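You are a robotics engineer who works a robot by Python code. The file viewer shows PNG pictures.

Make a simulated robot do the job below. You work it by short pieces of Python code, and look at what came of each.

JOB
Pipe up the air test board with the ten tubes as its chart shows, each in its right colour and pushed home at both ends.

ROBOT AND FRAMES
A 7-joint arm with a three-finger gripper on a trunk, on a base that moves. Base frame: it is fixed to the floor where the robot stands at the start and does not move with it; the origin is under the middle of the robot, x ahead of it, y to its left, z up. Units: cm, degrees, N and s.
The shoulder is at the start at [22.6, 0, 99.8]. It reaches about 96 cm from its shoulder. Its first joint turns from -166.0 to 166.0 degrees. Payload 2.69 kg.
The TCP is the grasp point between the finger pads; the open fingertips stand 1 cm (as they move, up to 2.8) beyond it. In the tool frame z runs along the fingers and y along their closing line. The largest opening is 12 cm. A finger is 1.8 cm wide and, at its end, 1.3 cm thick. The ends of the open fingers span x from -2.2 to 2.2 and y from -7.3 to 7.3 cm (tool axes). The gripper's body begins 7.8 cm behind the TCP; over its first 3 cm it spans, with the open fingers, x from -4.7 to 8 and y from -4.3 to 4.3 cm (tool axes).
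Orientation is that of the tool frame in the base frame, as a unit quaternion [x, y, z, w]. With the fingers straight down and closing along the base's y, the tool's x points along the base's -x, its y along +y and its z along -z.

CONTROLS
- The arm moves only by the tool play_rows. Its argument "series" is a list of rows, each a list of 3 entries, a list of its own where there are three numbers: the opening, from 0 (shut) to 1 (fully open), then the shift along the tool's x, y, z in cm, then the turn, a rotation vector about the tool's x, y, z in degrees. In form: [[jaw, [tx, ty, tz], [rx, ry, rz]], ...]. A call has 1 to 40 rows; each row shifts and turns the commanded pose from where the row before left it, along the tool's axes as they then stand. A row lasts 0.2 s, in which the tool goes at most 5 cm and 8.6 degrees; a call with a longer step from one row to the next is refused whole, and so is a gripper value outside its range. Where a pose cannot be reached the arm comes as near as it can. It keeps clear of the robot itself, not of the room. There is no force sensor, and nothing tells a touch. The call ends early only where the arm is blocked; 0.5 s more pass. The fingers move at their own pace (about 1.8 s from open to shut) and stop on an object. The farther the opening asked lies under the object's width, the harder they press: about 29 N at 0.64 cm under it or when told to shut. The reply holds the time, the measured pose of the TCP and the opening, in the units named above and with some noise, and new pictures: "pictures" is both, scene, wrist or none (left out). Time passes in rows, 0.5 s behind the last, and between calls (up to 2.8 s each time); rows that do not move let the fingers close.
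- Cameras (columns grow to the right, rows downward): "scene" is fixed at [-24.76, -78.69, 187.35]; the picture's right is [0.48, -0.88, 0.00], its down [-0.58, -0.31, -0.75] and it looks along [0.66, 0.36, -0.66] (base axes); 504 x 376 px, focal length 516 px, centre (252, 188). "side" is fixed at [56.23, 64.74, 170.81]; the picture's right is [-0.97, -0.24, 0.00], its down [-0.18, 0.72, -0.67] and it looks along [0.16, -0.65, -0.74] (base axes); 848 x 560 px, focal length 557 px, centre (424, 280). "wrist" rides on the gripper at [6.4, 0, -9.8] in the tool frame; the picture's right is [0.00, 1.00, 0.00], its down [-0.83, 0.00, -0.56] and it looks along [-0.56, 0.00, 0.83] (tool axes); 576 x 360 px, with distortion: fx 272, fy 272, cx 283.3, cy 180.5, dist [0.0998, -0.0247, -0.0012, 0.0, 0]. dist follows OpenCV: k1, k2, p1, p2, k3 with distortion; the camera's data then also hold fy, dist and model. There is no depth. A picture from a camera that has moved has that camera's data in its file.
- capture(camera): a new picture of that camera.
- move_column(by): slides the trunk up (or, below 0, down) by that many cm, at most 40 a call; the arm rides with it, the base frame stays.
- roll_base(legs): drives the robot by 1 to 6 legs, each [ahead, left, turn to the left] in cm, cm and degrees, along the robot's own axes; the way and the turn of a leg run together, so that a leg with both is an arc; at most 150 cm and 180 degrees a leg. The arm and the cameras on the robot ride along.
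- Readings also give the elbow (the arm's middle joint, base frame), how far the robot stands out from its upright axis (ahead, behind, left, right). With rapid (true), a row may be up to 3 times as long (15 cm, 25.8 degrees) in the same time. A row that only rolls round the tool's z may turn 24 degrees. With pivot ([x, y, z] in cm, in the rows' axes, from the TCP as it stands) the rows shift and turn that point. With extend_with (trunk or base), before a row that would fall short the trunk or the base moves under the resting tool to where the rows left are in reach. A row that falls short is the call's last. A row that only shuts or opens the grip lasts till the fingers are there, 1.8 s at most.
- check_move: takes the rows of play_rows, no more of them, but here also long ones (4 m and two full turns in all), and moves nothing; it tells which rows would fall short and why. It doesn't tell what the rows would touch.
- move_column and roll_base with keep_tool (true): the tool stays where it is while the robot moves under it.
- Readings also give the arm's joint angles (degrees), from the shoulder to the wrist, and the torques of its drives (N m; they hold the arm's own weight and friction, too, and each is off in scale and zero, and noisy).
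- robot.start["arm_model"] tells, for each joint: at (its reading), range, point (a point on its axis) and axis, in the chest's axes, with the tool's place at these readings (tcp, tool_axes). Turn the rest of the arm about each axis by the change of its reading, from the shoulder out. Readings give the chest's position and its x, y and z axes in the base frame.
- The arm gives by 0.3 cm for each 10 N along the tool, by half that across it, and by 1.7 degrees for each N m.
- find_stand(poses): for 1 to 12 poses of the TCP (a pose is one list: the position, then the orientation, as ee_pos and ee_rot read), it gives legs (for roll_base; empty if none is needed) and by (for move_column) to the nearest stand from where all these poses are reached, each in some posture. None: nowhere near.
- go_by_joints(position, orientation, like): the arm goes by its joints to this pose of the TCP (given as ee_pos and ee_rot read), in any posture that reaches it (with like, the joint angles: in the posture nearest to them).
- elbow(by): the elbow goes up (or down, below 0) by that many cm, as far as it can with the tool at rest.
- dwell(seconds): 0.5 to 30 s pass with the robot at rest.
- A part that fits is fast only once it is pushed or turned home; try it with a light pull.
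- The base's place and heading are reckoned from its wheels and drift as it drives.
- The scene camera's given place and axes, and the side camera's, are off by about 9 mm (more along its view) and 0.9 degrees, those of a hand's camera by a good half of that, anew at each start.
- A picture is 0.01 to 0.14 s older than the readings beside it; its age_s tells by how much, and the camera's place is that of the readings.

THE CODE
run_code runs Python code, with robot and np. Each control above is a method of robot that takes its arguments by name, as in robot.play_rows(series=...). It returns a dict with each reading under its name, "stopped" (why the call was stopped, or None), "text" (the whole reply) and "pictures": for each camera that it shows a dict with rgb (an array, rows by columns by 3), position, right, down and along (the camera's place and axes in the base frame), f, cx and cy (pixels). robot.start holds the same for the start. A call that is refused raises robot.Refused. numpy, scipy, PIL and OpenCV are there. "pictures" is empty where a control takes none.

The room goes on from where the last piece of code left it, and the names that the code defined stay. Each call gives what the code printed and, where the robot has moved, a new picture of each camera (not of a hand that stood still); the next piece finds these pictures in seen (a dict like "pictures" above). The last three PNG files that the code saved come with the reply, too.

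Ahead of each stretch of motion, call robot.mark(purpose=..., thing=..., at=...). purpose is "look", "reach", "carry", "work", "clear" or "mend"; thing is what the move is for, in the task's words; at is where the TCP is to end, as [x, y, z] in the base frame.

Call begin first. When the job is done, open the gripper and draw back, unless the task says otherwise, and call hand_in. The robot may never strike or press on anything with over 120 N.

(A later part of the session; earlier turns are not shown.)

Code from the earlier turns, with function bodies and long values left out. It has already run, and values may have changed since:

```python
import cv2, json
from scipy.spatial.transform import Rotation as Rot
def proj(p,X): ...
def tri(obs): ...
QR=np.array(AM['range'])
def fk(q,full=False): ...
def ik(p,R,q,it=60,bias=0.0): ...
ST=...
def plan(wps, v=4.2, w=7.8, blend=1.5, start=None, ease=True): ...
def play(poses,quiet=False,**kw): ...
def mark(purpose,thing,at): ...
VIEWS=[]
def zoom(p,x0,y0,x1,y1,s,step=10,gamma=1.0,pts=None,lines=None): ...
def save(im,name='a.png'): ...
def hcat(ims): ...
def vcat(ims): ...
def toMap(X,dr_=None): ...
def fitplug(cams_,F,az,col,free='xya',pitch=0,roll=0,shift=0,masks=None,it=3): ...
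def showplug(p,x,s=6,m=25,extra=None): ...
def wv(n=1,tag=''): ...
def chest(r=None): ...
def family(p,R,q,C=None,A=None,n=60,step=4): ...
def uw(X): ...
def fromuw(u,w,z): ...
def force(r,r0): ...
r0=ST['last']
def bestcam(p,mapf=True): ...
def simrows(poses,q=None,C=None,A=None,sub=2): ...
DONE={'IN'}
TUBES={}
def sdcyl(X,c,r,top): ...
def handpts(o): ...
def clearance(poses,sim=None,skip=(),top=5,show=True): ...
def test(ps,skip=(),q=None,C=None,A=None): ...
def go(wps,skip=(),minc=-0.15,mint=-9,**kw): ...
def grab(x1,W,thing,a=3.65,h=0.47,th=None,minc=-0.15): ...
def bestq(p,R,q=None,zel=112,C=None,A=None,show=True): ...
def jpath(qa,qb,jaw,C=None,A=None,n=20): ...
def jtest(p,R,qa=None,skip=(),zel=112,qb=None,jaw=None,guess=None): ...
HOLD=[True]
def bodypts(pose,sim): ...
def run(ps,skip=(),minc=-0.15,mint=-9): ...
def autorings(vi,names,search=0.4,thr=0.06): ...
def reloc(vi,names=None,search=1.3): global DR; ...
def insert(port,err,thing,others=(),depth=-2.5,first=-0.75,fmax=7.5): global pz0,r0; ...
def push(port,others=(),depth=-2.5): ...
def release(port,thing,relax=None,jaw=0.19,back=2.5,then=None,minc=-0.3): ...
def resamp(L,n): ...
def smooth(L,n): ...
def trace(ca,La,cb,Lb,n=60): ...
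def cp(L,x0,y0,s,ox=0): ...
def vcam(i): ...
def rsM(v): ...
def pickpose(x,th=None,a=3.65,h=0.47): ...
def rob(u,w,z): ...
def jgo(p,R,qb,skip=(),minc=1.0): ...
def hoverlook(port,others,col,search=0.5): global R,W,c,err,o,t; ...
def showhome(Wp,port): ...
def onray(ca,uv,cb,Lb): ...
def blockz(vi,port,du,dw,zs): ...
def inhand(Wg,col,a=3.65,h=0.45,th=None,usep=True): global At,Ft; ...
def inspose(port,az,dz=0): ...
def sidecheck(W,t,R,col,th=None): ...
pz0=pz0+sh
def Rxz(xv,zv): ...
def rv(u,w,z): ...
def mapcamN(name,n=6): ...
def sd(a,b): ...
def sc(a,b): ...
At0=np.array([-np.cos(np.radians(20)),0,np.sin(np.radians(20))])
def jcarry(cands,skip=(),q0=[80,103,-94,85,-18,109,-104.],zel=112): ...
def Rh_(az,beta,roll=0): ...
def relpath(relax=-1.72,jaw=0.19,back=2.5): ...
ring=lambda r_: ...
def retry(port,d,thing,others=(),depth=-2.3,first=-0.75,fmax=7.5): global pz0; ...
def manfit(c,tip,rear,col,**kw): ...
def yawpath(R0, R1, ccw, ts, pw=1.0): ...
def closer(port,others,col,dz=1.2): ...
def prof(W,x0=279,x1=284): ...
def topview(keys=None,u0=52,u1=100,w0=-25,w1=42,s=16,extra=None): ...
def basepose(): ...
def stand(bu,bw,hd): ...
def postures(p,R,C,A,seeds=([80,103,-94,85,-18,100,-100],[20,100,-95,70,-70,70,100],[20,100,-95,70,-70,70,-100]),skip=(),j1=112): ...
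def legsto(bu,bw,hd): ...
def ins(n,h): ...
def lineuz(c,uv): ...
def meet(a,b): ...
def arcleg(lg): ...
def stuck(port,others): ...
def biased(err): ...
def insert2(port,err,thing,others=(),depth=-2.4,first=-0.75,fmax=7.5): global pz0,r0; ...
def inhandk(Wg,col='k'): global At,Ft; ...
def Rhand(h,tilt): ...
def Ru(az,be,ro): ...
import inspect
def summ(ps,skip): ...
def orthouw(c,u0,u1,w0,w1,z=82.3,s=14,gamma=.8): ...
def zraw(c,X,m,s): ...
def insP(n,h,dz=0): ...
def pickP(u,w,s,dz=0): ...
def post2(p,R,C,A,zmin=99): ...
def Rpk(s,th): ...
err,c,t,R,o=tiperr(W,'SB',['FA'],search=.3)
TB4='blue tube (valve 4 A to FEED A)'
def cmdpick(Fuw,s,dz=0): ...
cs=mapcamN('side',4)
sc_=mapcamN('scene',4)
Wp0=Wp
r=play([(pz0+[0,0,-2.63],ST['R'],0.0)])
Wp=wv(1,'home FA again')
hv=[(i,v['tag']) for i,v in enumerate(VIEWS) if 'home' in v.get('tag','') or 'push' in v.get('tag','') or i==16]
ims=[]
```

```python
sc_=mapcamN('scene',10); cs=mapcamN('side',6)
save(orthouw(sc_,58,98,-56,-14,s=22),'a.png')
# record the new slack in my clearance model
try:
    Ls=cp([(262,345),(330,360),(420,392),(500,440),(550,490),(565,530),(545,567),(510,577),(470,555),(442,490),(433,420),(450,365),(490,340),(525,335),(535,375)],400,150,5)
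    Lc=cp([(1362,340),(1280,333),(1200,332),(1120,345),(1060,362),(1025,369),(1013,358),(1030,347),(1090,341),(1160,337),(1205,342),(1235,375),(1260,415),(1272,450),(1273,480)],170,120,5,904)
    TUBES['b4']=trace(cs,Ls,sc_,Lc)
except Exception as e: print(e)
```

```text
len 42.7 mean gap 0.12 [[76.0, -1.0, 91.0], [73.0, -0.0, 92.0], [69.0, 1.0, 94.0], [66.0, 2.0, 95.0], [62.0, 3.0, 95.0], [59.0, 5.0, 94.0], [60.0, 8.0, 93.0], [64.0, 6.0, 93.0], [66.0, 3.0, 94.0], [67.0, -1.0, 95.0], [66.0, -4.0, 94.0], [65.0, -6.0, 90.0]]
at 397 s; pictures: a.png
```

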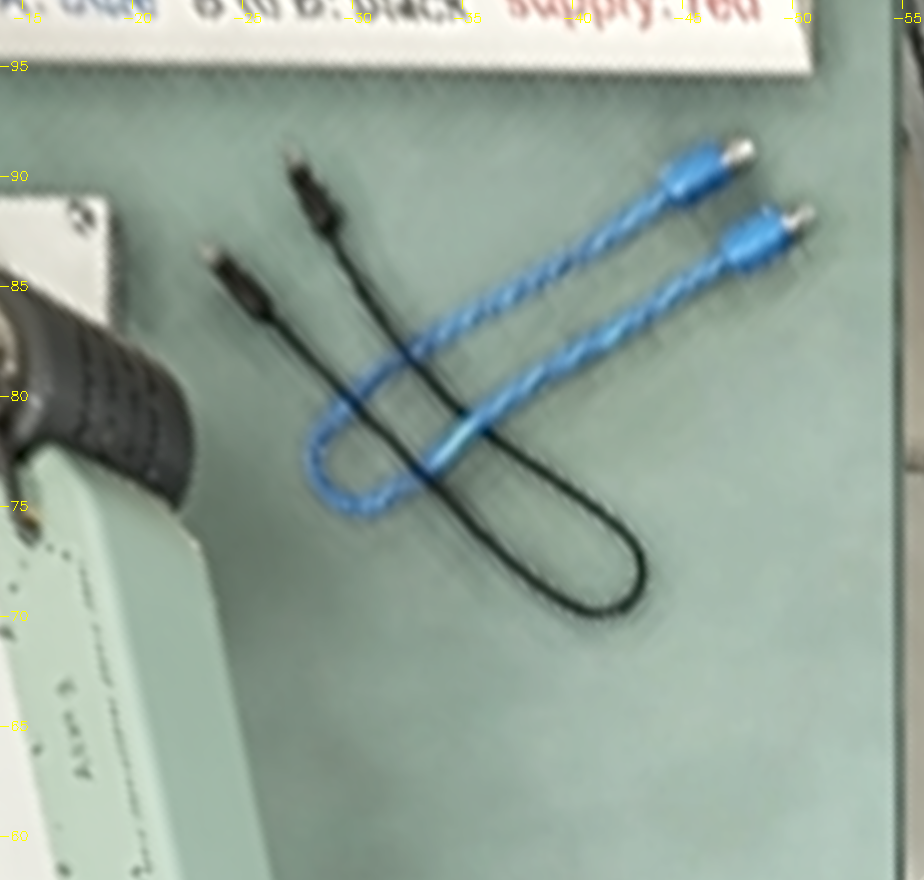

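```python
TK4='black tube (valve 4 B to FEED B)'
xk=manfit(sc_,proj(sc_,[fromuw(87,-23.2,82.5)])[0],proj(sc_,[fromuw(83.5,-26.2,82.5)])[0],'k')
save(showplug(sc_,xk,12,12),'a.png')
pp,Rp=pickpose(xk); pre,w0,bk=relpath(relax=-1.8); R_=ST['R']
DONE.add('FA'); HOLD[0]=False
pu=w0[0]+bk*3+rv(0,-3,9)
ps=pre+plan([w0,(pu,R_,.22)],start=pre[-1],v=3.6,blend=1.0); sim,a,b=test(ps,skip=['FA'])
qa=sim[-1][0]; C,A=chest()
pt=pp+[0,0,9]
q0,e=ik(A.T@(pt-C),A.T@Rp,np.array([45,100,-90,90,90,-85,-20.]),it=80); print(q0.round(0),e)
qb=bestq(pt,Rp,q0,112); jtest(pt,Rp,qa=qa,qb=qb,jaw=.22)
for nm,(p,R) in {'4B55':insP('4B',55),'4B65':insP('4B',65),'FB55':insP('FB',55),'SA75':insP('SA',75),'b3':pickP(90.5,-46.5,-62),'tri':pickP(63,-33,-90)}.items():
    q0,e=ik(A.T@(p-C),A.T@R,np.array([70,85,-90,120,130,-60,100.]),it=80); F=family(p,R,q0,C,A,step=8,n=10)
    print(nm,e.round(2) if hasattr(e,'round') else e,[(int(el[2]),int(np.minimum(qq-QR[:,0],QR[:,1]-qq).min())) for qq,el in sorted(F,key=lambda x:x[1][2])][::2])
DONE.discard('FA'); HOLD[0]=True
```

```text
fit [ 73.04 -50.69  82.55  19.86   0.     0.  ] [ 85.43 -24.62  82.55] 0.34 len 4.61
  sim: min elbow z 94.7, end elbow [ 18.81 -37.93 100.08], end q [ 56.  83. -79.  98. -29.  79. -72.], margins [107.  41.  58.  39. 125.  36.  98.], reach err 0.00
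  clear(8 rows): c3 0.2 tip@0; ~b4 0.9 tip@0; SA 1.3 link@1; c4 1.9 box@0; board 3.0 tip@1
[ 40.  96. -78.  82. 107. -86. -37.] 0.0008973980004526476
  bestq [  48.   74.  -89.   52.   82. -101. -164.] [ 29.59 -40.81 104.62]
  joint path uwz [[49.0, 4.0, 113.0], [45.0, -7.0, 117.0], [46.0, -20.0, 117.0], [52.0, -30.0, 112.0], [60.0, -35.0, 103.0], [71.0, -33.0, 96.0], [81.0, -28.0, 94.0]]
  sim: min elbow z 104.6, end elbow [ 29.59 -40.81 104.62], end q [  48.   74.  -89.   52.   82. -101. -164.], margins [108.  42.  58.  50.  82.  14.   8.], reach err 0.00
  clear(20 rows): table 9.1 tip@18; board 9.6 tip@19; SB 9.9 tip@19; ~k2 10.3 tip@19; c4 11.1 tip@19
4B55 0.0 [(77, 0), (82, 9), (86, 4)]
4B65 6.68 [(84, 1)]
FB55 14.56 [(106, 0)]
SA75 25.43 [(78, 29), (78, 25), (79, 41), (79, 17), (80, 9), (81, 2)]
b3 31.04 [(95, 22), (96, 22), (98, 22), (100, 20), (102, 16), (104, 11), (107, 6), (109, 1)]
tri 4.83 [(82, 15), (85, 11), (89, 7), (94, 4), (99, 1), (104, 0)]
at 397 s; pictures: a.png
```

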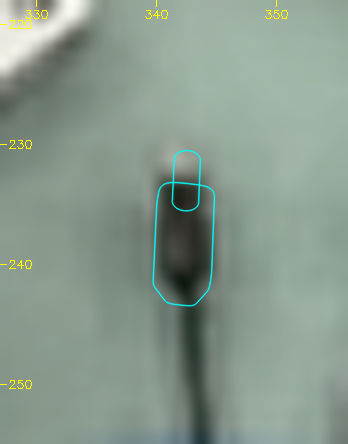

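```python
print(qa, uw(toMap(C+A@fk(qa)[0])))
print(robot.start['arm_model'])
```

```text
[ 56.2   82.75 -78.72  98.24 -29.08  79.29 -71.72] [37.76 31.57 79.2 ]
{'at': [30.65, 111.11, -59.07, 111.92, -57.36, 108.05, -87.49], 'range': [[-164.0, 164.0], [-66.0, 124.0], [-147.0, 147.0], [2.0, 147.0], [-164.0, 164.0], [-115.0, 115.0], [-172.0, 172.0]], 'point': [[10.0, 0.0, 10.0], [10.0, 0.0, 0.0], [18.67, -5.14, 3.89], [39.87, -14.19, 14.66], [42.39, -3.71, 20.04], [41.37, 19.54, 27.64], [41.37, 19.55, 20.64]], 'axis': [[0.0, 0.0, -1.0], [-0.5099, -0.8603, 0.0], [0.8025, -0.4757, 0.3601], [-0.5278, -0.2847, 0.8002], [-0.0416, 0.9497, 0.3104], [-0.999, -0.0436, -0.0004], [0.0003, 0.0006, -1.0]], 'slides': [False, False, False, False, False, False, False], 'tcp': [41.38, 19.56, 4.1], 'tool_axes': [[-1.0, 0.0002, -0.0003], [0.0002, 1.0, 0.0006], [0.0003, 0.0006, -1.0]]}
at 397 s; pictures: none, as the robot has not moved
```

```python
q0=np.array(robot.start['arm_model']['at'],float)
C,A=chest(); print(C+A@fk(np.array(ST['last']['joint angles']))[0],ST['last']['ee_pos'])
import dis,types,builtins
def gl(code):
    s={i.argval for i in dis.get_instructions(code) if i.opname=='LOAD_GLOBAL'}
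    for c_ in code.co_consts:
        if isinstance(c_,types.CodeType): s|=gl(c_)
    return s
G=set()
for k,v in list(globals().items()):
    if inspect.isfunction(v) and v.__globals__ is globals() and k not in('res','res2','adj','unpack','fres','f','pz','sd','sc','ring','cmdpick','summ'): G|=gl(v.__code__)
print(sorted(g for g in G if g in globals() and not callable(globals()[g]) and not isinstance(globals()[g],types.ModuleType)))
DONE.add('FA'); HOLD[0]=False
qs,e_=ik(A.T@(pt-C),A.T@Rp,np.array([45,100,-90,90,90,-85,-20.]),it=80); print(qs.round(0),e_)
qb=bestq(pt,Rp,qs,112); jtest(pt,Rp,qa=qa,qb=qb,jaw=.22)
for nm,(p_,R__) in {'4B55':insP('4B',55),'4B65':insP('4B',65),'FB55':insP('FB',55),'SA75':insP('SA',75),'b3':pickP(90.5,-46.5,-62),'tri':pickP(63,-33,-90)}.items():
    qs,e_=ik(A.T@(p_-C),A.T@R__,np.array([70,85,-90,120,130,-60,100.]),it=80); FF=family(p_,R__,qs,C,A,step=8,n=10)
    print(nm,round(e_,2),qs.round(0),[(int(el[2]),int(np.minimum(qq-QR[:,0],QR[:,1]-qq).min())) for qq,el in sorted(FF,key=lambda x:x[1][2])][::2])
DONE.discard('FA'); HOLD[0]=True
```

```text
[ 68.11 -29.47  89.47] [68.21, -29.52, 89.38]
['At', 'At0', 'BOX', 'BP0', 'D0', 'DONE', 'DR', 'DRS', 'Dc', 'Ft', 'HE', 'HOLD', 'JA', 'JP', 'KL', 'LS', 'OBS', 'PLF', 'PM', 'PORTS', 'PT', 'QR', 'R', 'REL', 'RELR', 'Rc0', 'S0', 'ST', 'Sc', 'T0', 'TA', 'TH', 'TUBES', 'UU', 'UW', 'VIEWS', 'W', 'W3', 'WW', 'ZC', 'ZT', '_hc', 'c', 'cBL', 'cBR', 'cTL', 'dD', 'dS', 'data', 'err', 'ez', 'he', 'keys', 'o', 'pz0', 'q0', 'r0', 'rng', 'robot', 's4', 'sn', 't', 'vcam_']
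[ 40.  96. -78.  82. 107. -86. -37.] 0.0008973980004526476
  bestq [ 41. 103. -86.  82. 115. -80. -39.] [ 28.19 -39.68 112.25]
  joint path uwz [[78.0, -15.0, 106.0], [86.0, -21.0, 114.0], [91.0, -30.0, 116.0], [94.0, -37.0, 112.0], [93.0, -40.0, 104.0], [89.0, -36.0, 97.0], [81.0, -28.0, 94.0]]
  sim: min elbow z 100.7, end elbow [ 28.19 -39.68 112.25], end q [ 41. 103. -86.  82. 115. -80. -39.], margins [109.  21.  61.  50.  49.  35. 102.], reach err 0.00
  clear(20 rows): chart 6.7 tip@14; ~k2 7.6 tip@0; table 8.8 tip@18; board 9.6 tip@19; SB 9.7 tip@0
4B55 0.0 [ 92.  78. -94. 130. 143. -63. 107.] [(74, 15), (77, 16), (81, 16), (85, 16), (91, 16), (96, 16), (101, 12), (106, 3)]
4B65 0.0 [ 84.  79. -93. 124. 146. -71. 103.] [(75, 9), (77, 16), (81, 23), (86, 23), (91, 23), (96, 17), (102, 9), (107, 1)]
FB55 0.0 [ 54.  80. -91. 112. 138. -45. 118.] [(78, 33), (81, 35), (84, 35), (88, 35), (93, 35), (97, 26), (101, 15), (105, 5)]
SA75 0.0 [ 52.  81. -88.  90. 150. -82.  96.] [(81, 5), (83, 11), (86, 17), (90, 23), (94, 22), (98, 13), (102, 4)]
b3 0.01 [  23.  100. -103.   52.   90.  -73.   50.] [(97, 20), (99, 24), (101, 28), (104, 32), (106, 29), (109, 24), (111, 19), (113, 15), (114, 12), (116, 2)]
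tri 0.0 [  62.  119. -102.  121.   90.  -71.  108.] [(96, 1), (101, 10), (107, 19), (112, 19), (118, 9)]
at 397 s; pictures: none, as the robot has not moved
```

```python
DONE.add('FA'); HOLD[0]=False
qs,e_=ik(A.T@(pt-C),A.T@Rp,np.array([45,100,-90,90,-70,85,140.]),it=80); print(qs.round(0),e_)
qb=bestq(pt,Rp,qs,112); jtest(pt,Rp,qa=qa,qb=qb,jaw=.22)
ps_d=plan([(pp,Rp)],start=(pt,Rp,.22)); sim_d,a,b=test(ps_d,q=qb)
# by rows
Rs=yawpath(R_,Rp,False,[.12,.45,.85],pw=.6)
ps_r=pre+plan([w0,(w0[0]+bk*2+rv(0,-3,6),Rs[0],.22),(rob(76,-24,101),Rs[1]),(pp+[0,0,10],Rs[2]),(pp+[0,0,3],Rp)],start=pre[-1],v=3.6,blend=1.0); sim_r,a,b=test(ps_r,skip=['FA']); clearance(ps_r[5:],sim_r[5:])
HOLD[0]=True; Ft=np.array([-1.4,0,3.6]); At=At0.copy()
def Rh2(h,be): return Ru(h,be,0)
wps=[(pp+[0,0,3],Rp),(rob(77,-31,94),Rh2(222,105)),(rob(67,-40,101),Rh2(240,98)),(rob(66,-41,111),Rh2(295,72)),(rob(68,-41,119),Rh2(350,48)),(rob(69,-42,118),Rh2(20,45))]
ps_c=plan(wps,start=(pp,Rp,0)); sim_c,a,b=test(ps_c,q=sim_d[-1][0])
for i,(s_,p_) in enumerate(zip(sim_c,ps_c)):
    if i%3==0: print(i,uw(toMap(p_[0])).round(0),s_[0].round(0),uw(toMap(s_[1][3])).round(0))
print(np.degrees(Rot.from_matrix(Rp@Rh2(218.5,110).T).magnitude()))
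DONE.discard('FA')
```

```text
[ 41. 101. -84.  82. -67.  82. 142.] 0.006307843748269595
  bestq [ 41. 102. -86.  82. -66.  80. 141.] [ 28.18 -39.75 111.98]
  joint path uwz [[73.0, -15.0, 98.0], [75.0, -17.0, 96.0], [76.0, -18.0, 95.0], [78.0, -21.0, 94.0], [79.0, -23.0, 94.0], [80.0, -25.0, 94.0], [81.0, -28.0, 94.0]]
  sim: min elbow z 100.7, end elbow [ 28.18 -39.75 111.98], end q [ 41. 102. -86.  82. -66.  80. 141.], margins [109.  22.  61.  50.  98.  35.  31.], reach err 0.00
  clear(20 rows): ~k2 4.5 tip@8; SB 4.6 tip@5; SA 4.7 tip@5; c4 5.6 tip@6; board 6.5 tip@11
  sim: min elbow z 107.7, end elbow [ 27.57 -40.38 107.67], end q [ 42.  96. -91.  85. -71.  73. 141.], margins [122.  23.  56.  62.  93.  36.  31.], reach err 0.00
  clear(4 rows): table 0.1 tip@3; board 2.8 tip@3; chart 8.4 tip@3; c4 8.8 tip@2; SB 9.7 tip@0
  sim: min elbow z 94.7, end elbow [ 27.68 -40.22 109.12], end q [ 42.  98. -89.  85. -70.  76. 141.], margins [98.  6. 58. 29. 91. 20. 31.], reach err 0.00
  clear(35 rows): c3 0.2 tip@0; ~b4 0.9 tip@0; SA 1.3 link@1; c4 1.9 box@0; board 3.0 tip@1
  clear(30 rows): SA 3.0 tip@0; table 3.1 tip@29; board 4.4 tip@29; c4 4.4 tip@0; FA 4.6 tip@0
  sim: min elbow z 108.5, end elbow [ 20.01 -37.8  111.38], end q [ 53.  98. -47.  62. -69. 100. -39.], margins [101.  11.  57.  59.  79.  13.  31.], reach err 0.00
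  clear(28 rows): table 1.8 plug@0; board 4.0 tip@0; chart 8.5 plug@0; c4 9.4 tip@0; SB 10.4 tip@0
0 [ 83. -26.  87.] [ 42.  97. -90.  85. -70.  75. 141.] [ 41. -29. 109.]
3 [ 76. -32.  95.] [ 49. 104. -85.  83. -66.  87. 130.] [ 37. -28. 113.]
6 [ 68. -39. 100.] [ 53. 108. -82.  74. -66. 100. 105.] [ 34. -28. 115.]
9 [ 67. -40. 104.] [ 54. 112. -80.  76. -71. 102.  85.] [ 33. -27. 118.]
12 [ 66. -41. 108.] [ 57. 113. -75.  80. -78. 101.  66.] [ 32. -26. 119.]
15 [ 66. -41. 112.] [ 60. 112. -67.  85. -84.  99.  47.] [ 30. -26. 119.]
18 [ 67. -41. 115.] [ 63. 106. -58.  88. -85.  94.  27.] [ 28. -27. 115.]
21 [ 68. -41. 118.] [ 63. 101. -51.  85. -82.  90.   5.] [ 27. -28. 113.]
24 [ 69. -42. 118.] [ 58.  97. -47.  74. -74.  94. -21.] [ 30. -29. 111.]
27 [ 69. -42. 118.] [ 53.  98. -47.  62. -69. 100. -39.] [ 33. -29. 111.]
0.050900042467341845
at 397 s; pictures: none, as the robot has not moved
```

```python
pre,w0,bk=relpath(relax=-1.75)
pu=w0[0]+bk*3+rv(0,-7,10)
R_u=yawpath(R_,Rp,False,[.08],pw=.6)[0]
r=release('FA',TB4,relax=-1.75,then=[(w0[0]+bk*1.5+[0,0,4],R_),(pu,R_u,.22)])
mark('reach',TK4,pp)
pt=pp+[0,0,8]; qb=bestq(pt,Rp,qb,112); jtest(pt,Rp,qb=qb); r=jgo(pt,Rp,qb,minc=3)
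r=go([(pp+[0,0,3],Rp)],v=3)
Wh=wv(1,'over k4 first'); cb=bestcam(Wh)
x1,e_,E=fitplug([cb],xk[:3],xk[3],'k',shift=14); print(x1,uw(x1[:3]),e_)
save(showplug(cb,x1,6,25),'a.png')
```

```text
relax to -1.75
  sim: min elbow z 94.7, end elbow [ 15.32 -36.   109.32], end q [ 63.  98. -79. 104. -38.  70. -58.], margins [101.  26.  58.  39. 125.  43.  98.], reach err 0.00
  clear(9 rows): c3 0.3 tip@1; ~b4 0.9 tip@0; SA 1.3 link@1; c4 2.0 box@1; board 3.0 tip@0
t 399.3 pos [ 62.43 -40.31 100.63] err [-0.09  0.05  0.28] rot err [ 0.02 -0.11  0.06] open 2.61 stopped None
  q [63.1, 98.9, -78.6, 104.4, -36.6, 69.7, -58.1] elbow [15.51, -35.56, 109.21] chest z 103.31
  bestq [ 41. 104. -87.  83. -64.  79. 141.] [ 28.07 -39.73 111.96]
  joint path uwz [[73.0, -19.0, 100.0], [75.0, -21.0, 98.0], [76.0, -22.0, 97.0], [77.0, -24.0, 96.0], [79.0, -25.0, 95.0], [80.0, -27.0, 94.0], [81.0, -28.0, 93.0]]
  sim: min elbow z 109.7, end elbow [ 28.07 -39.73 111.96], end q [ 41. 104. -87.  83. -64.  79. 141.], margins [102.  20.  60.  44. 100.  36.  31.], reach err 0.00
  clear(20 rows): ~k2 7.6 tip@9; SB 7.8 tip@9; table 8.1 tip@19; board 8.7 tip@18; SA 9.0 tip@7
t 404.4 pos [ 68.18 -52.59  93.44] err [-0.05  0.04  0.02] rot err [-0.33 -0.01 -0.05] open 2.61 stopped None
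  q [41.7, 104.7, -88.3, 83.1, -63.3, 77.7, 140.4] elbow [27.79, -39.4, 112.45] chest z 103.35
  sim: min elbow z 110.2, end elbow [ 27.71 -40.07 110.2 ], end q [ 42. 101. -92.  85. -66.  74. 140.], margins [122.  20.  55.  62.  98.  38.  32.], reach err 0.00
  clear(4 rows): table 3.1 tip@3; board 4.4 tip@3; c4 8.9 tip@3; chart 9.2 tip@3; SB 9.7 tip@0
t 405.5 pos [ 68.23 -52.63  88.41] err [ 0.   -0.   -0.01] rot err [-0.21  0.01 -0.03] open 2.61 stopped None
  q [42.0, 101.3, -91.7, 85.3, -66.2, 73.5, 140.5] elbow [27.58, -40.27, 110.16] chest z 103.35
  view 113 over k4 first cam-cmd [-0.    0.08  0.09] [-0.2   0.01  0.02]
[ 73.24 -50.36  82.55  24.62   0.     0.  ] [ 85.52 -24.24  82.55] 1.045126255421288
at 405 s; pictures: scene, wrist, side, a.png
```

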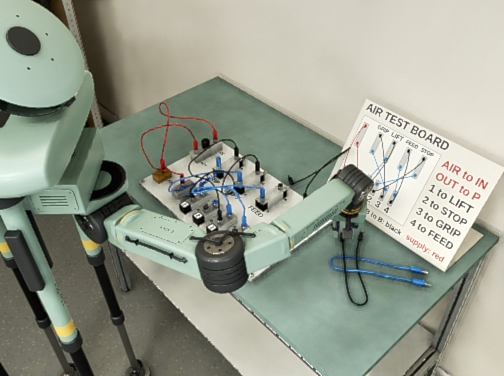

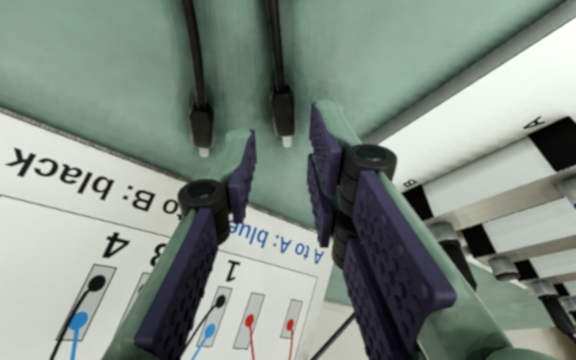

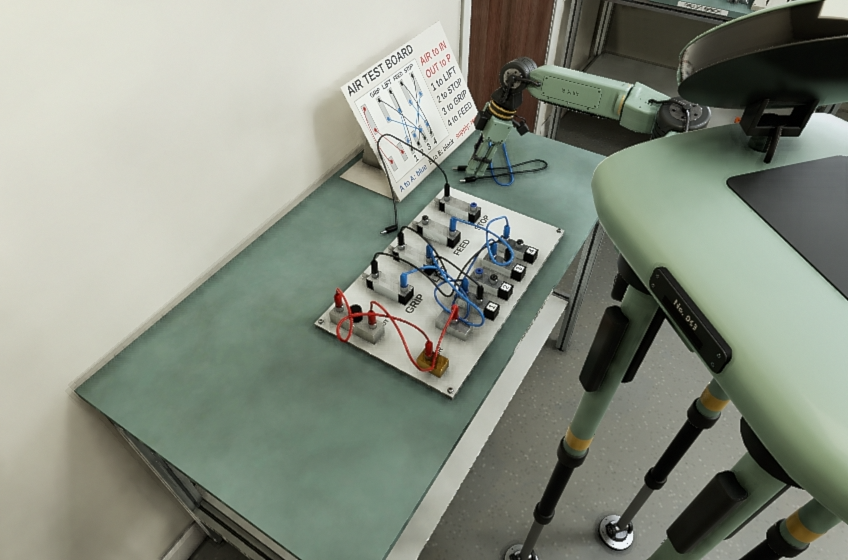

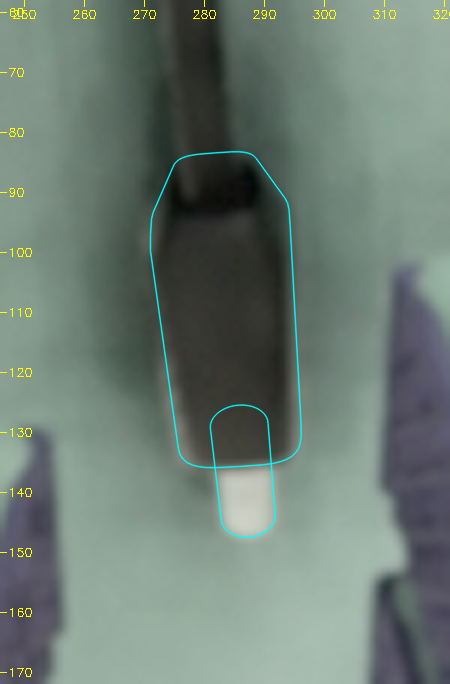

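```python
r=grab(x1,Wh,TK4,minc=-.35)
Wg=wv(1,'gripped k4 first'); im=inhandk(Wg); HOLD[0]=True
assert abs(r['opening']-1.31)<.08 and abs(Ft[0]+1.4)<.35
Rp=ST['R']; pp=ST['p']
wps=[(pp+[0,0,3],Rp),(rob(77,-31,94),Rh2(223,105)),(rob(68,-39,102),Rh2(236,99))]
mark('carry',TK4,insP('4B',55,2.2)[0]); r=go(wps,v=3.4)
sc_=mapcamN('scene',1); cs=mapcamN('side',1)
save(hcat([zoom(cs,440,90,620,240,4.5,step=20,gamma=.8),zoom(sc_,300,200,450,360,4.2,step=20,gamma=.8),im]),'a.png')
```

```text
sim: min elbow z 108.4, end elbow [ 28.34 -40.47 108.36], end q [ 41.  98. -93.  84. -67.  73. 135.], margins [123.  23.  54.  62.  97.  41.  33.], reach err 0.00
  clear(6 rows): table 0.1 tip@5; board 2.5 tip@3; chart 8.1 tip@3; c4 8.6 tip@1; SB 9.5 tip@4
t 407.4 pos [ 68.5  -52.52  85.29] err [-0.01  0.01 -0.08] rot err [ 0.13  0.21 -0.09] open 1.32 stopped None
  q [40.6, 98.5, -93.4, 83.8, -67.0, 73.4, 135.0] elbow [28.5, -40.81, 108.19] chest z 103.35
  view 114 gripped k4 first cam-cmd [-0.06  0.11  0.1 ] [0.05 0.36 0.04]
  in hand [-1.36 -0.01  3.57] 1.18 pitch free [-1.46 -0.01  3.6 ] [0.69 3.64] 1.24
  Ft [-1.42 -0.03  3.63]
  sim: min elbow z 109.1, end elbow [ 21.51 -36.9  115.91], end q [ 53. 110. -81.  73. -65. 101. 107.], margins [111.  14.  55.  63.  98.  14.  37.], reach err 0.00
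  clear(10 rows): table 1.4 plug@0; board 3.6 tip@0; chart 8.4 plug@0; c4 9.1 tip@0; SB 10.0 tip@0
t 409.9 pos [ 49.2  -59.35 101.84] err [-0.1  -0.   -0.16] rot err [ 0.1  -0.02  0.09] open 1.32 stopped None
  q [53.8, 111.8, -84.2, 72.8, -61.6, 99.2, 105.6] elbow [21.6, -36.52, 116.89] chest z 103.05
at 410 s; pictures: scene, wrist, side, a.png
```

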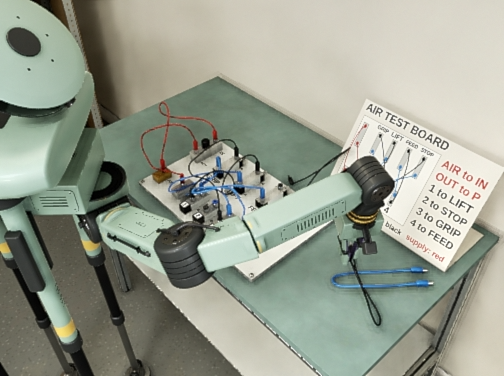

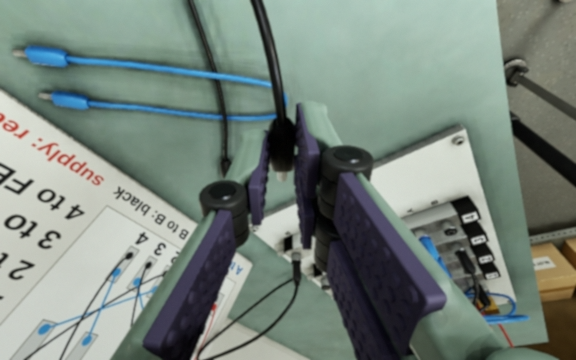

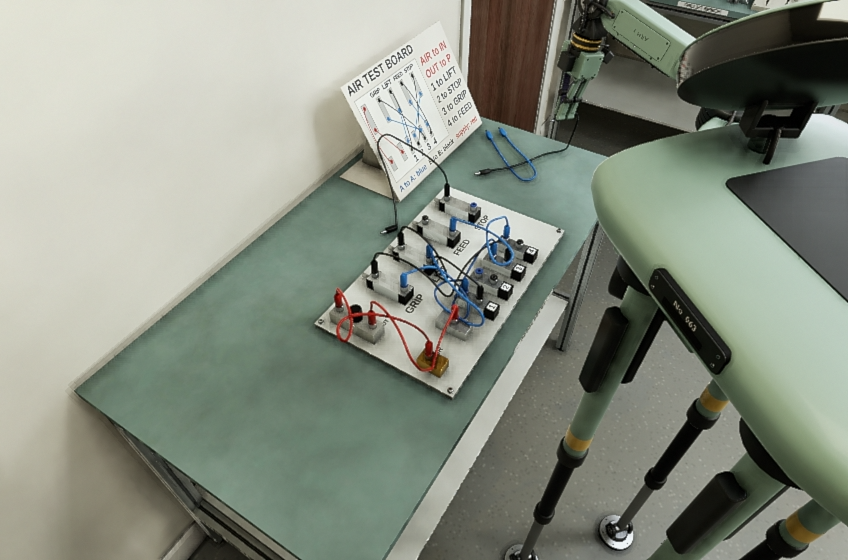

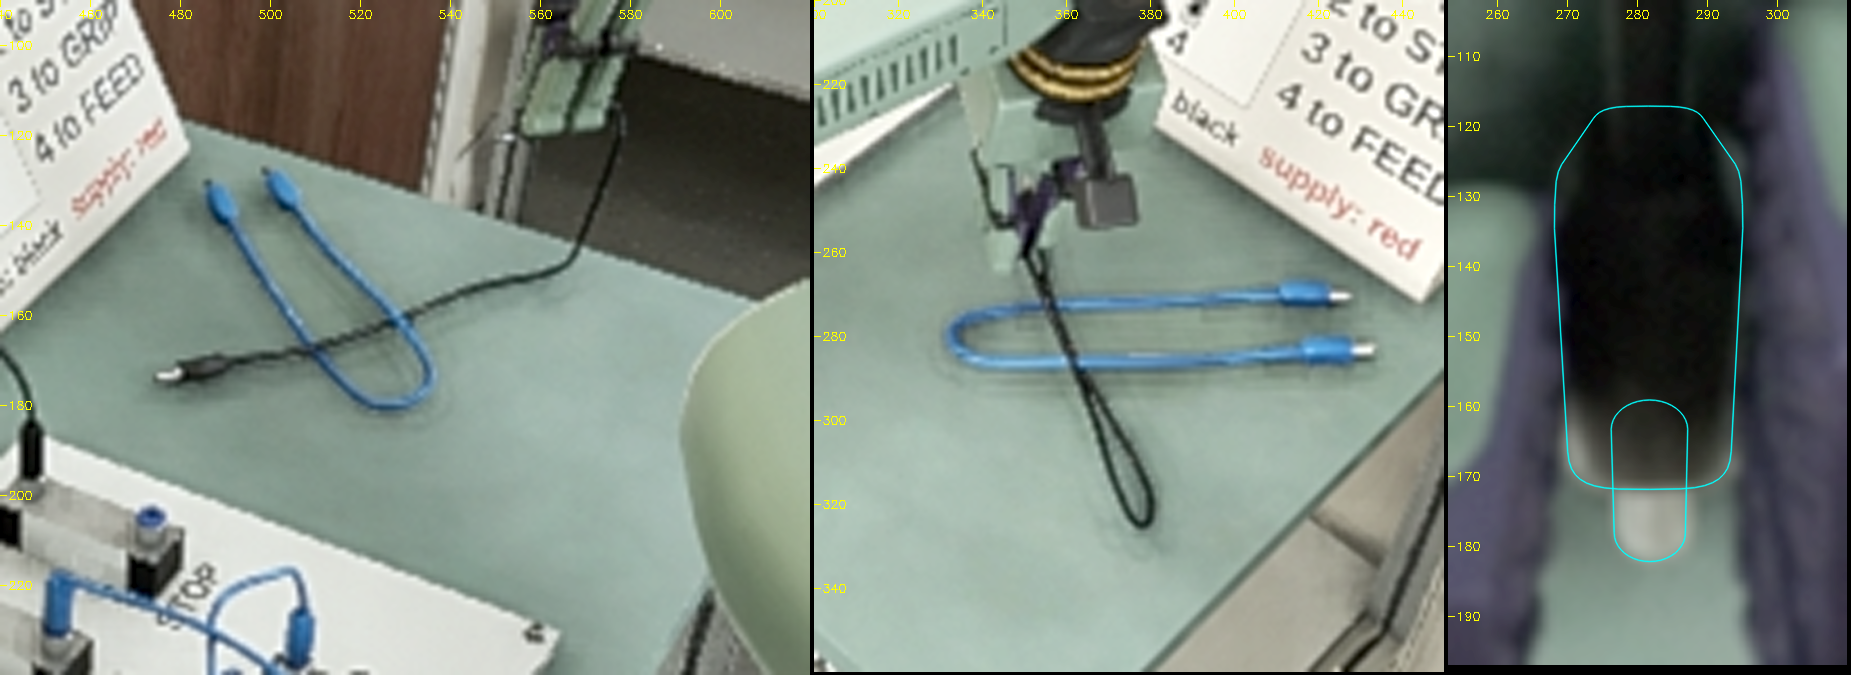

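```python
wps=[(rob(67,-40,111),Rh2(280,80)),(rob(67,-41,119),Rh2(325,60)),(rob(67,-42,122),Rh2(0,50))]
r=go(wps,v=3.0)
sc_=mapcamN('scene',1); cs=mapcamN('side',1)
save(hcat([zoom(cs,440,20,660,240,3.6,step=20,gamma=.8),zoom(sc_,280,170,460,370,4,step=20,gamma=.8)]),'a.png')
```

```text
sim: min elbow z 114.3, end elbow [ 18.14 -35.98 114.38], end q [ 58. 104. -46.  68. -75.  98. -18.], margins [104.   7.  64.  66.  80.   9.  69.], reach err 0.00
  clear(19 rows): table 16.7 plug@0; ~b4 20.5 upper@18; board 22.9 plug@0; v2 23.5 upper@0; coil2 23.5 upper@0
t 414.1 pos [ 47.33 -61.69 121.97] err [-0.01  0.13 -0.03] rot err [ 0.07 -0.05  0.01] open 1.32 stopped None
  q [59.6, 106.0, -49.6, 68.9, -71.1, 95.4, -18.7] elbow [17.39, -35.14, 115.38] chest z 103.34
at 414 s; pictures: scene, wrist, side, a.png
```

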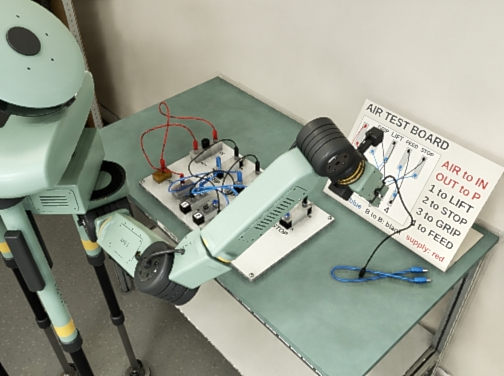

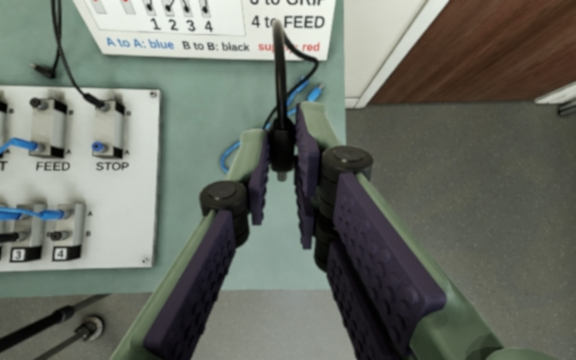

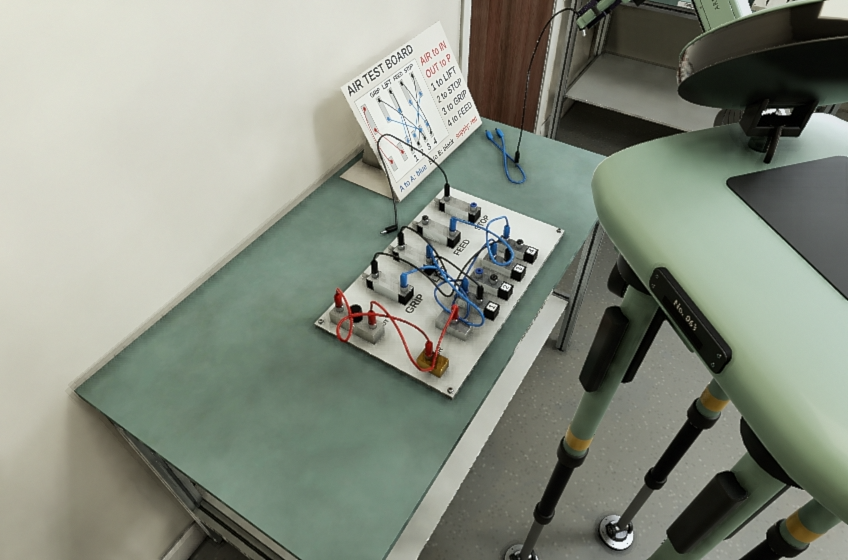

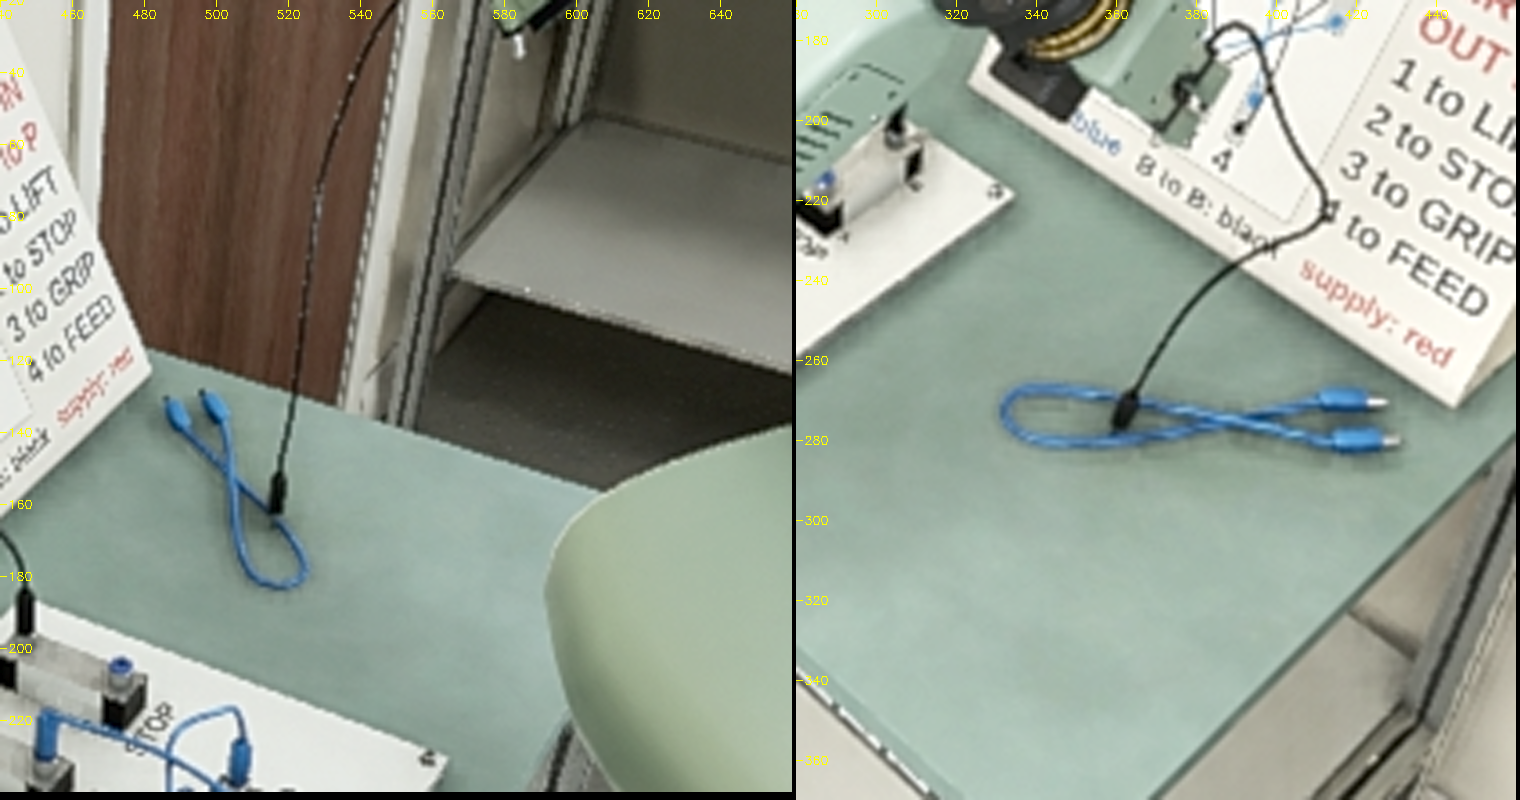

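```python
ims=[]
for i in range(3):
    cs=mapcamN('side',1); sc_=mapcamN('scene',1)
    ims.append(vcat([zoom(cs,490,130,550,190,7,gamma=.8),zoom(sc_,335,245,395,305,7,gamma=.8)]))
save(hcat(ims),'a.png')
X,e_=tri([(cs,np.array([516.5,162.])),(sc_,np.array([360.5,278.]))]); print(uw(X),e_)
X,e_=tri([(cs,np.array([528,85.])),(sc_,np.array([412,223.]))]); print(uw(X),e_)
```

```text
[ 77.15 -37.74  82.97] [np.float64(0.9448078910544884), np.float64(0.9883036792314936)]
[ 80.97 -44.44 102.68] [np.float64(7.587065898657445), np.float64(8.337030316293424)]
at 414 s; pictures: a.png
```

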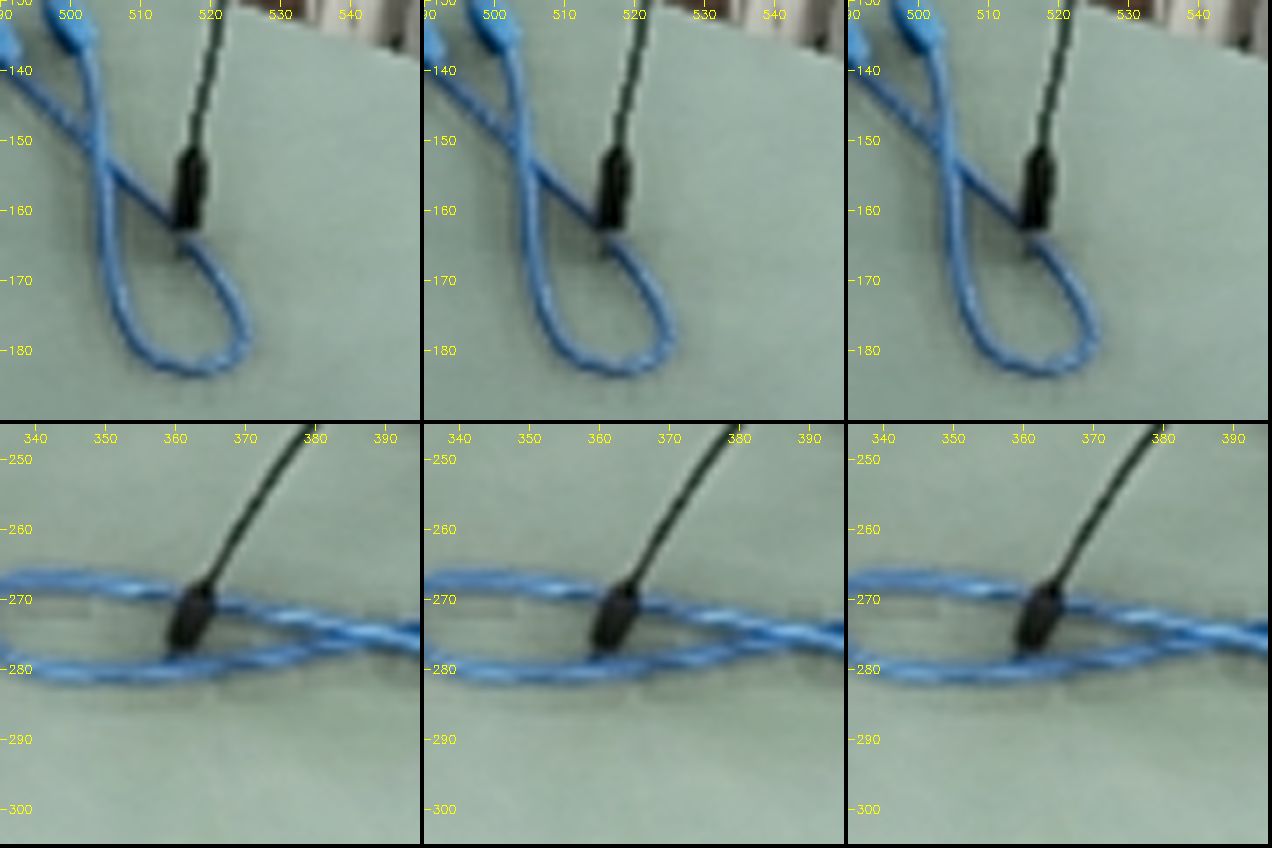

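```python
wps=[(rob(66.5,-42,126),Rh2(2,47)),(rob(58,-39,125),Rh2(8,45)),(rob(57,-38.5,123.5),Rh2(10,45))]
r=go(wps,v=2.0,blend=1.0)
ims=[]
for i in range(3):
    cs=mapcamN('side',1); sc_=mapcamN('scene',1)
    ims.append(vcat([zoom(cs,490,110,610,230,4,step=20,gamma=.8),zoom(sc_,280,240,400,350,4,step=20,gamma=.8)]))
save(hcat(ims),'a.png')
```

```text
sim: min elbow z 113.3, end elbow [ 10.38 -31.27 113.35], end q [ 72. 102. -43.  77. -59.  99. -27.], margins [ 92.  16.  98.  61.  93.  15. 145.], reach err 0.00
  clear(10 rows): ~b4 20.5 upper@0; table 22.2 upper@0; v2 23.7 upper@9; coil2 23.7 upper@9; v1 23.9 upper@0
t 416.6 pos [ 39.25 -55.22 123.46] err [ 0.1  -0.12 -0.04] rot err [-0.31 -0.07  0.03] open 1.32 stopped None
  q [70.2, 100.1, -40.0, 77.0, -62.0, 101.8, -25.0] elbow [11.52, -32.14, 112.35] chest z 103.34
at 417 s; pictures: scene, wrist, side, a.png
```

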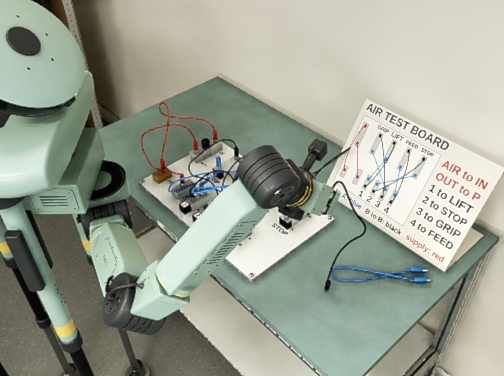

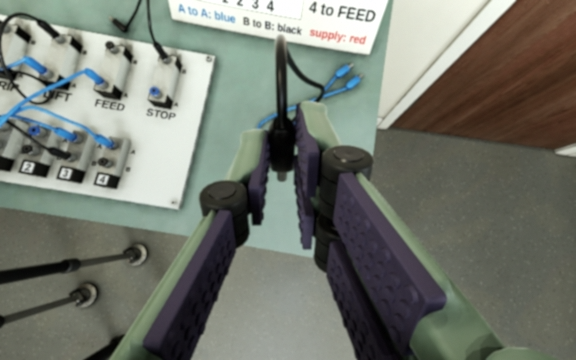

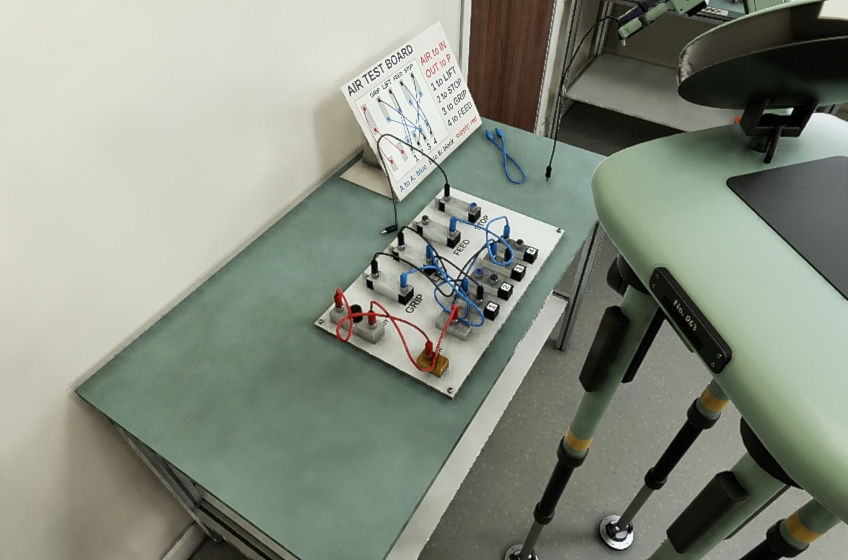

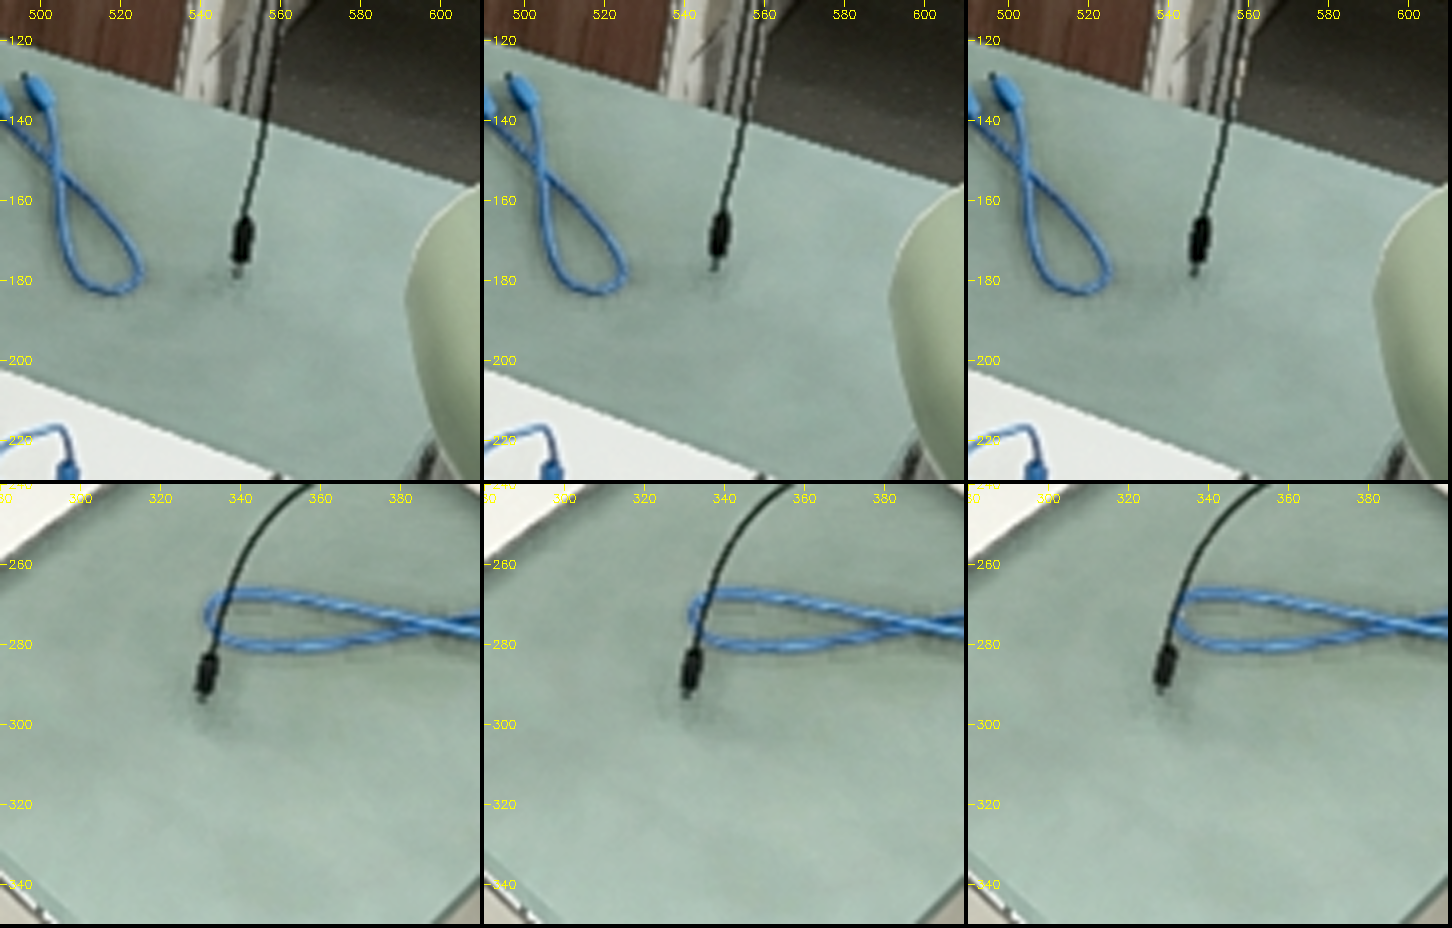

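```python
Ft[1]=-0.01
pe,Re=insP('4B',52,2.2); pe=pe+rv(.2,.1,-.1)
wps=[(rob(57,-36,119),Rh2(14,44)),(rob(57.5,-27,112),Rh2(26,36)),(rob(58,-18,103),Rh2(42,26)),(pe+[0,0,3]+rv(-.8,-1,0),Re),(pe,Re)]
ps=plan(wps,v=3.4); sim,a,b=test(ps,skip=['4B']); print([uw(toMap(s_[1][3])).round(0).tolist() for s_ in sim[::3]])
pi_,_=insP('4B',52,-1.6); ps3=ps+plan([(pi_,Re,.19)],start=ps[-1]); sim3=simrows(ps3); clearance(ps3[-1:],sim3[-1:],skip=['4B'],top=7); print(uw(toMap(sim3[-1][1][3])),sim3[-1][0].round(0))
```

```text
sim: min elbow z 76.3, end elbow [ 15.36 -21.25  76.33], end q [ 83.  39. -64. 133. -61.  92. -40.], margins [ 81.  25.  83.  14. 103.  15. 132.], reach err 0.00
  clear(15 rows): 4A 2.1 plug@14; ~b4 2.4 tip@14; coil4 3.4 plug@14; v4 3.7 plug@14; 3B 4.9 plug@14
[[22.0, -27.0, 111.0], [19.0, -26.0, 103.0], [19.0, -25.0, 95.0], [20.0, -22.0, 86.0], [22.0, -17.0, 78.0]]
  clear(1 rows): v4 -0.0 plug@0; 4A 1.0 tip@0; coil4 1.2 plug@0; ~b4 1.5 tip@0; board 2.3 plug@0; table 3.5 plug@0; v3 4.1 tip@0
[ 23.28 -11.64  73.96] [ 87.  33. -70. 132. -65.  96. -45.]
at 417 s; pictures: none, as the robot has not moved
```

```python
pt=pe+[0,0,8]+rv(-.8,-1.5,0)
qb=bestq(pt,Re,np.array([88,100,-85,128,-22,58,-72.]),108); jtest(pt,Re,qb=qb,skip=['4B'])
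r=jgo(pt,Re,qb,skip=['4B'],minc=3)
sc_=mapcamN('scene',1); cs=mapcamN('side',1)
save(hcat([zoom(cs,440,90,640,280,4.2,step=20,gamma=.8),zoom(sc_,210,160,410,350,4.2,step=20,gamma=.8)]),'a.png')
```

```text
bestq [ 95.  97. -83. 130. -13.  60. -77.] [  1.64 -22.18 108.42]
  joint path uwz [[56.0, -37.0, 122.0], [58.0, -34.0, 118.0], [59.0, -30.0, 114.0], [59.0, -25.0, 110.0], [59.0, -21.0, 106.0], [59.0, -16.0, 103.0], [58.0, -11.0, 101.0]]
  sim: min elbow z 108.4, end elbow [  1.64 -22.18 108.42], end q [ 95.  97. -83. 130. -13.  60. -77.], margins [ 69.  24.  64.  17. 104.  15.  95.], reach err 0.00
  clear(20 rows): ~b4 6.2 plug@19; 4A 7.7 plug@19; 3B 9.7 plug@19; ~k3 9.7 plug@19; 3A 10.4 plug@19
t 420.4 pos [ 51.26 -29.34 101.09] err [-0.01  0.01 -0.12] rot err [-0.09 -0.02  0.21] open 1.32 stopped None
  q [94.1, 95.7, -80.9, 130.2, -14.9, 60.9, -74.3] elbow [1.75, -22.61, 106.69] chest z 102.46
at 421 s; pictures: scene, wrist, side, a.png
```

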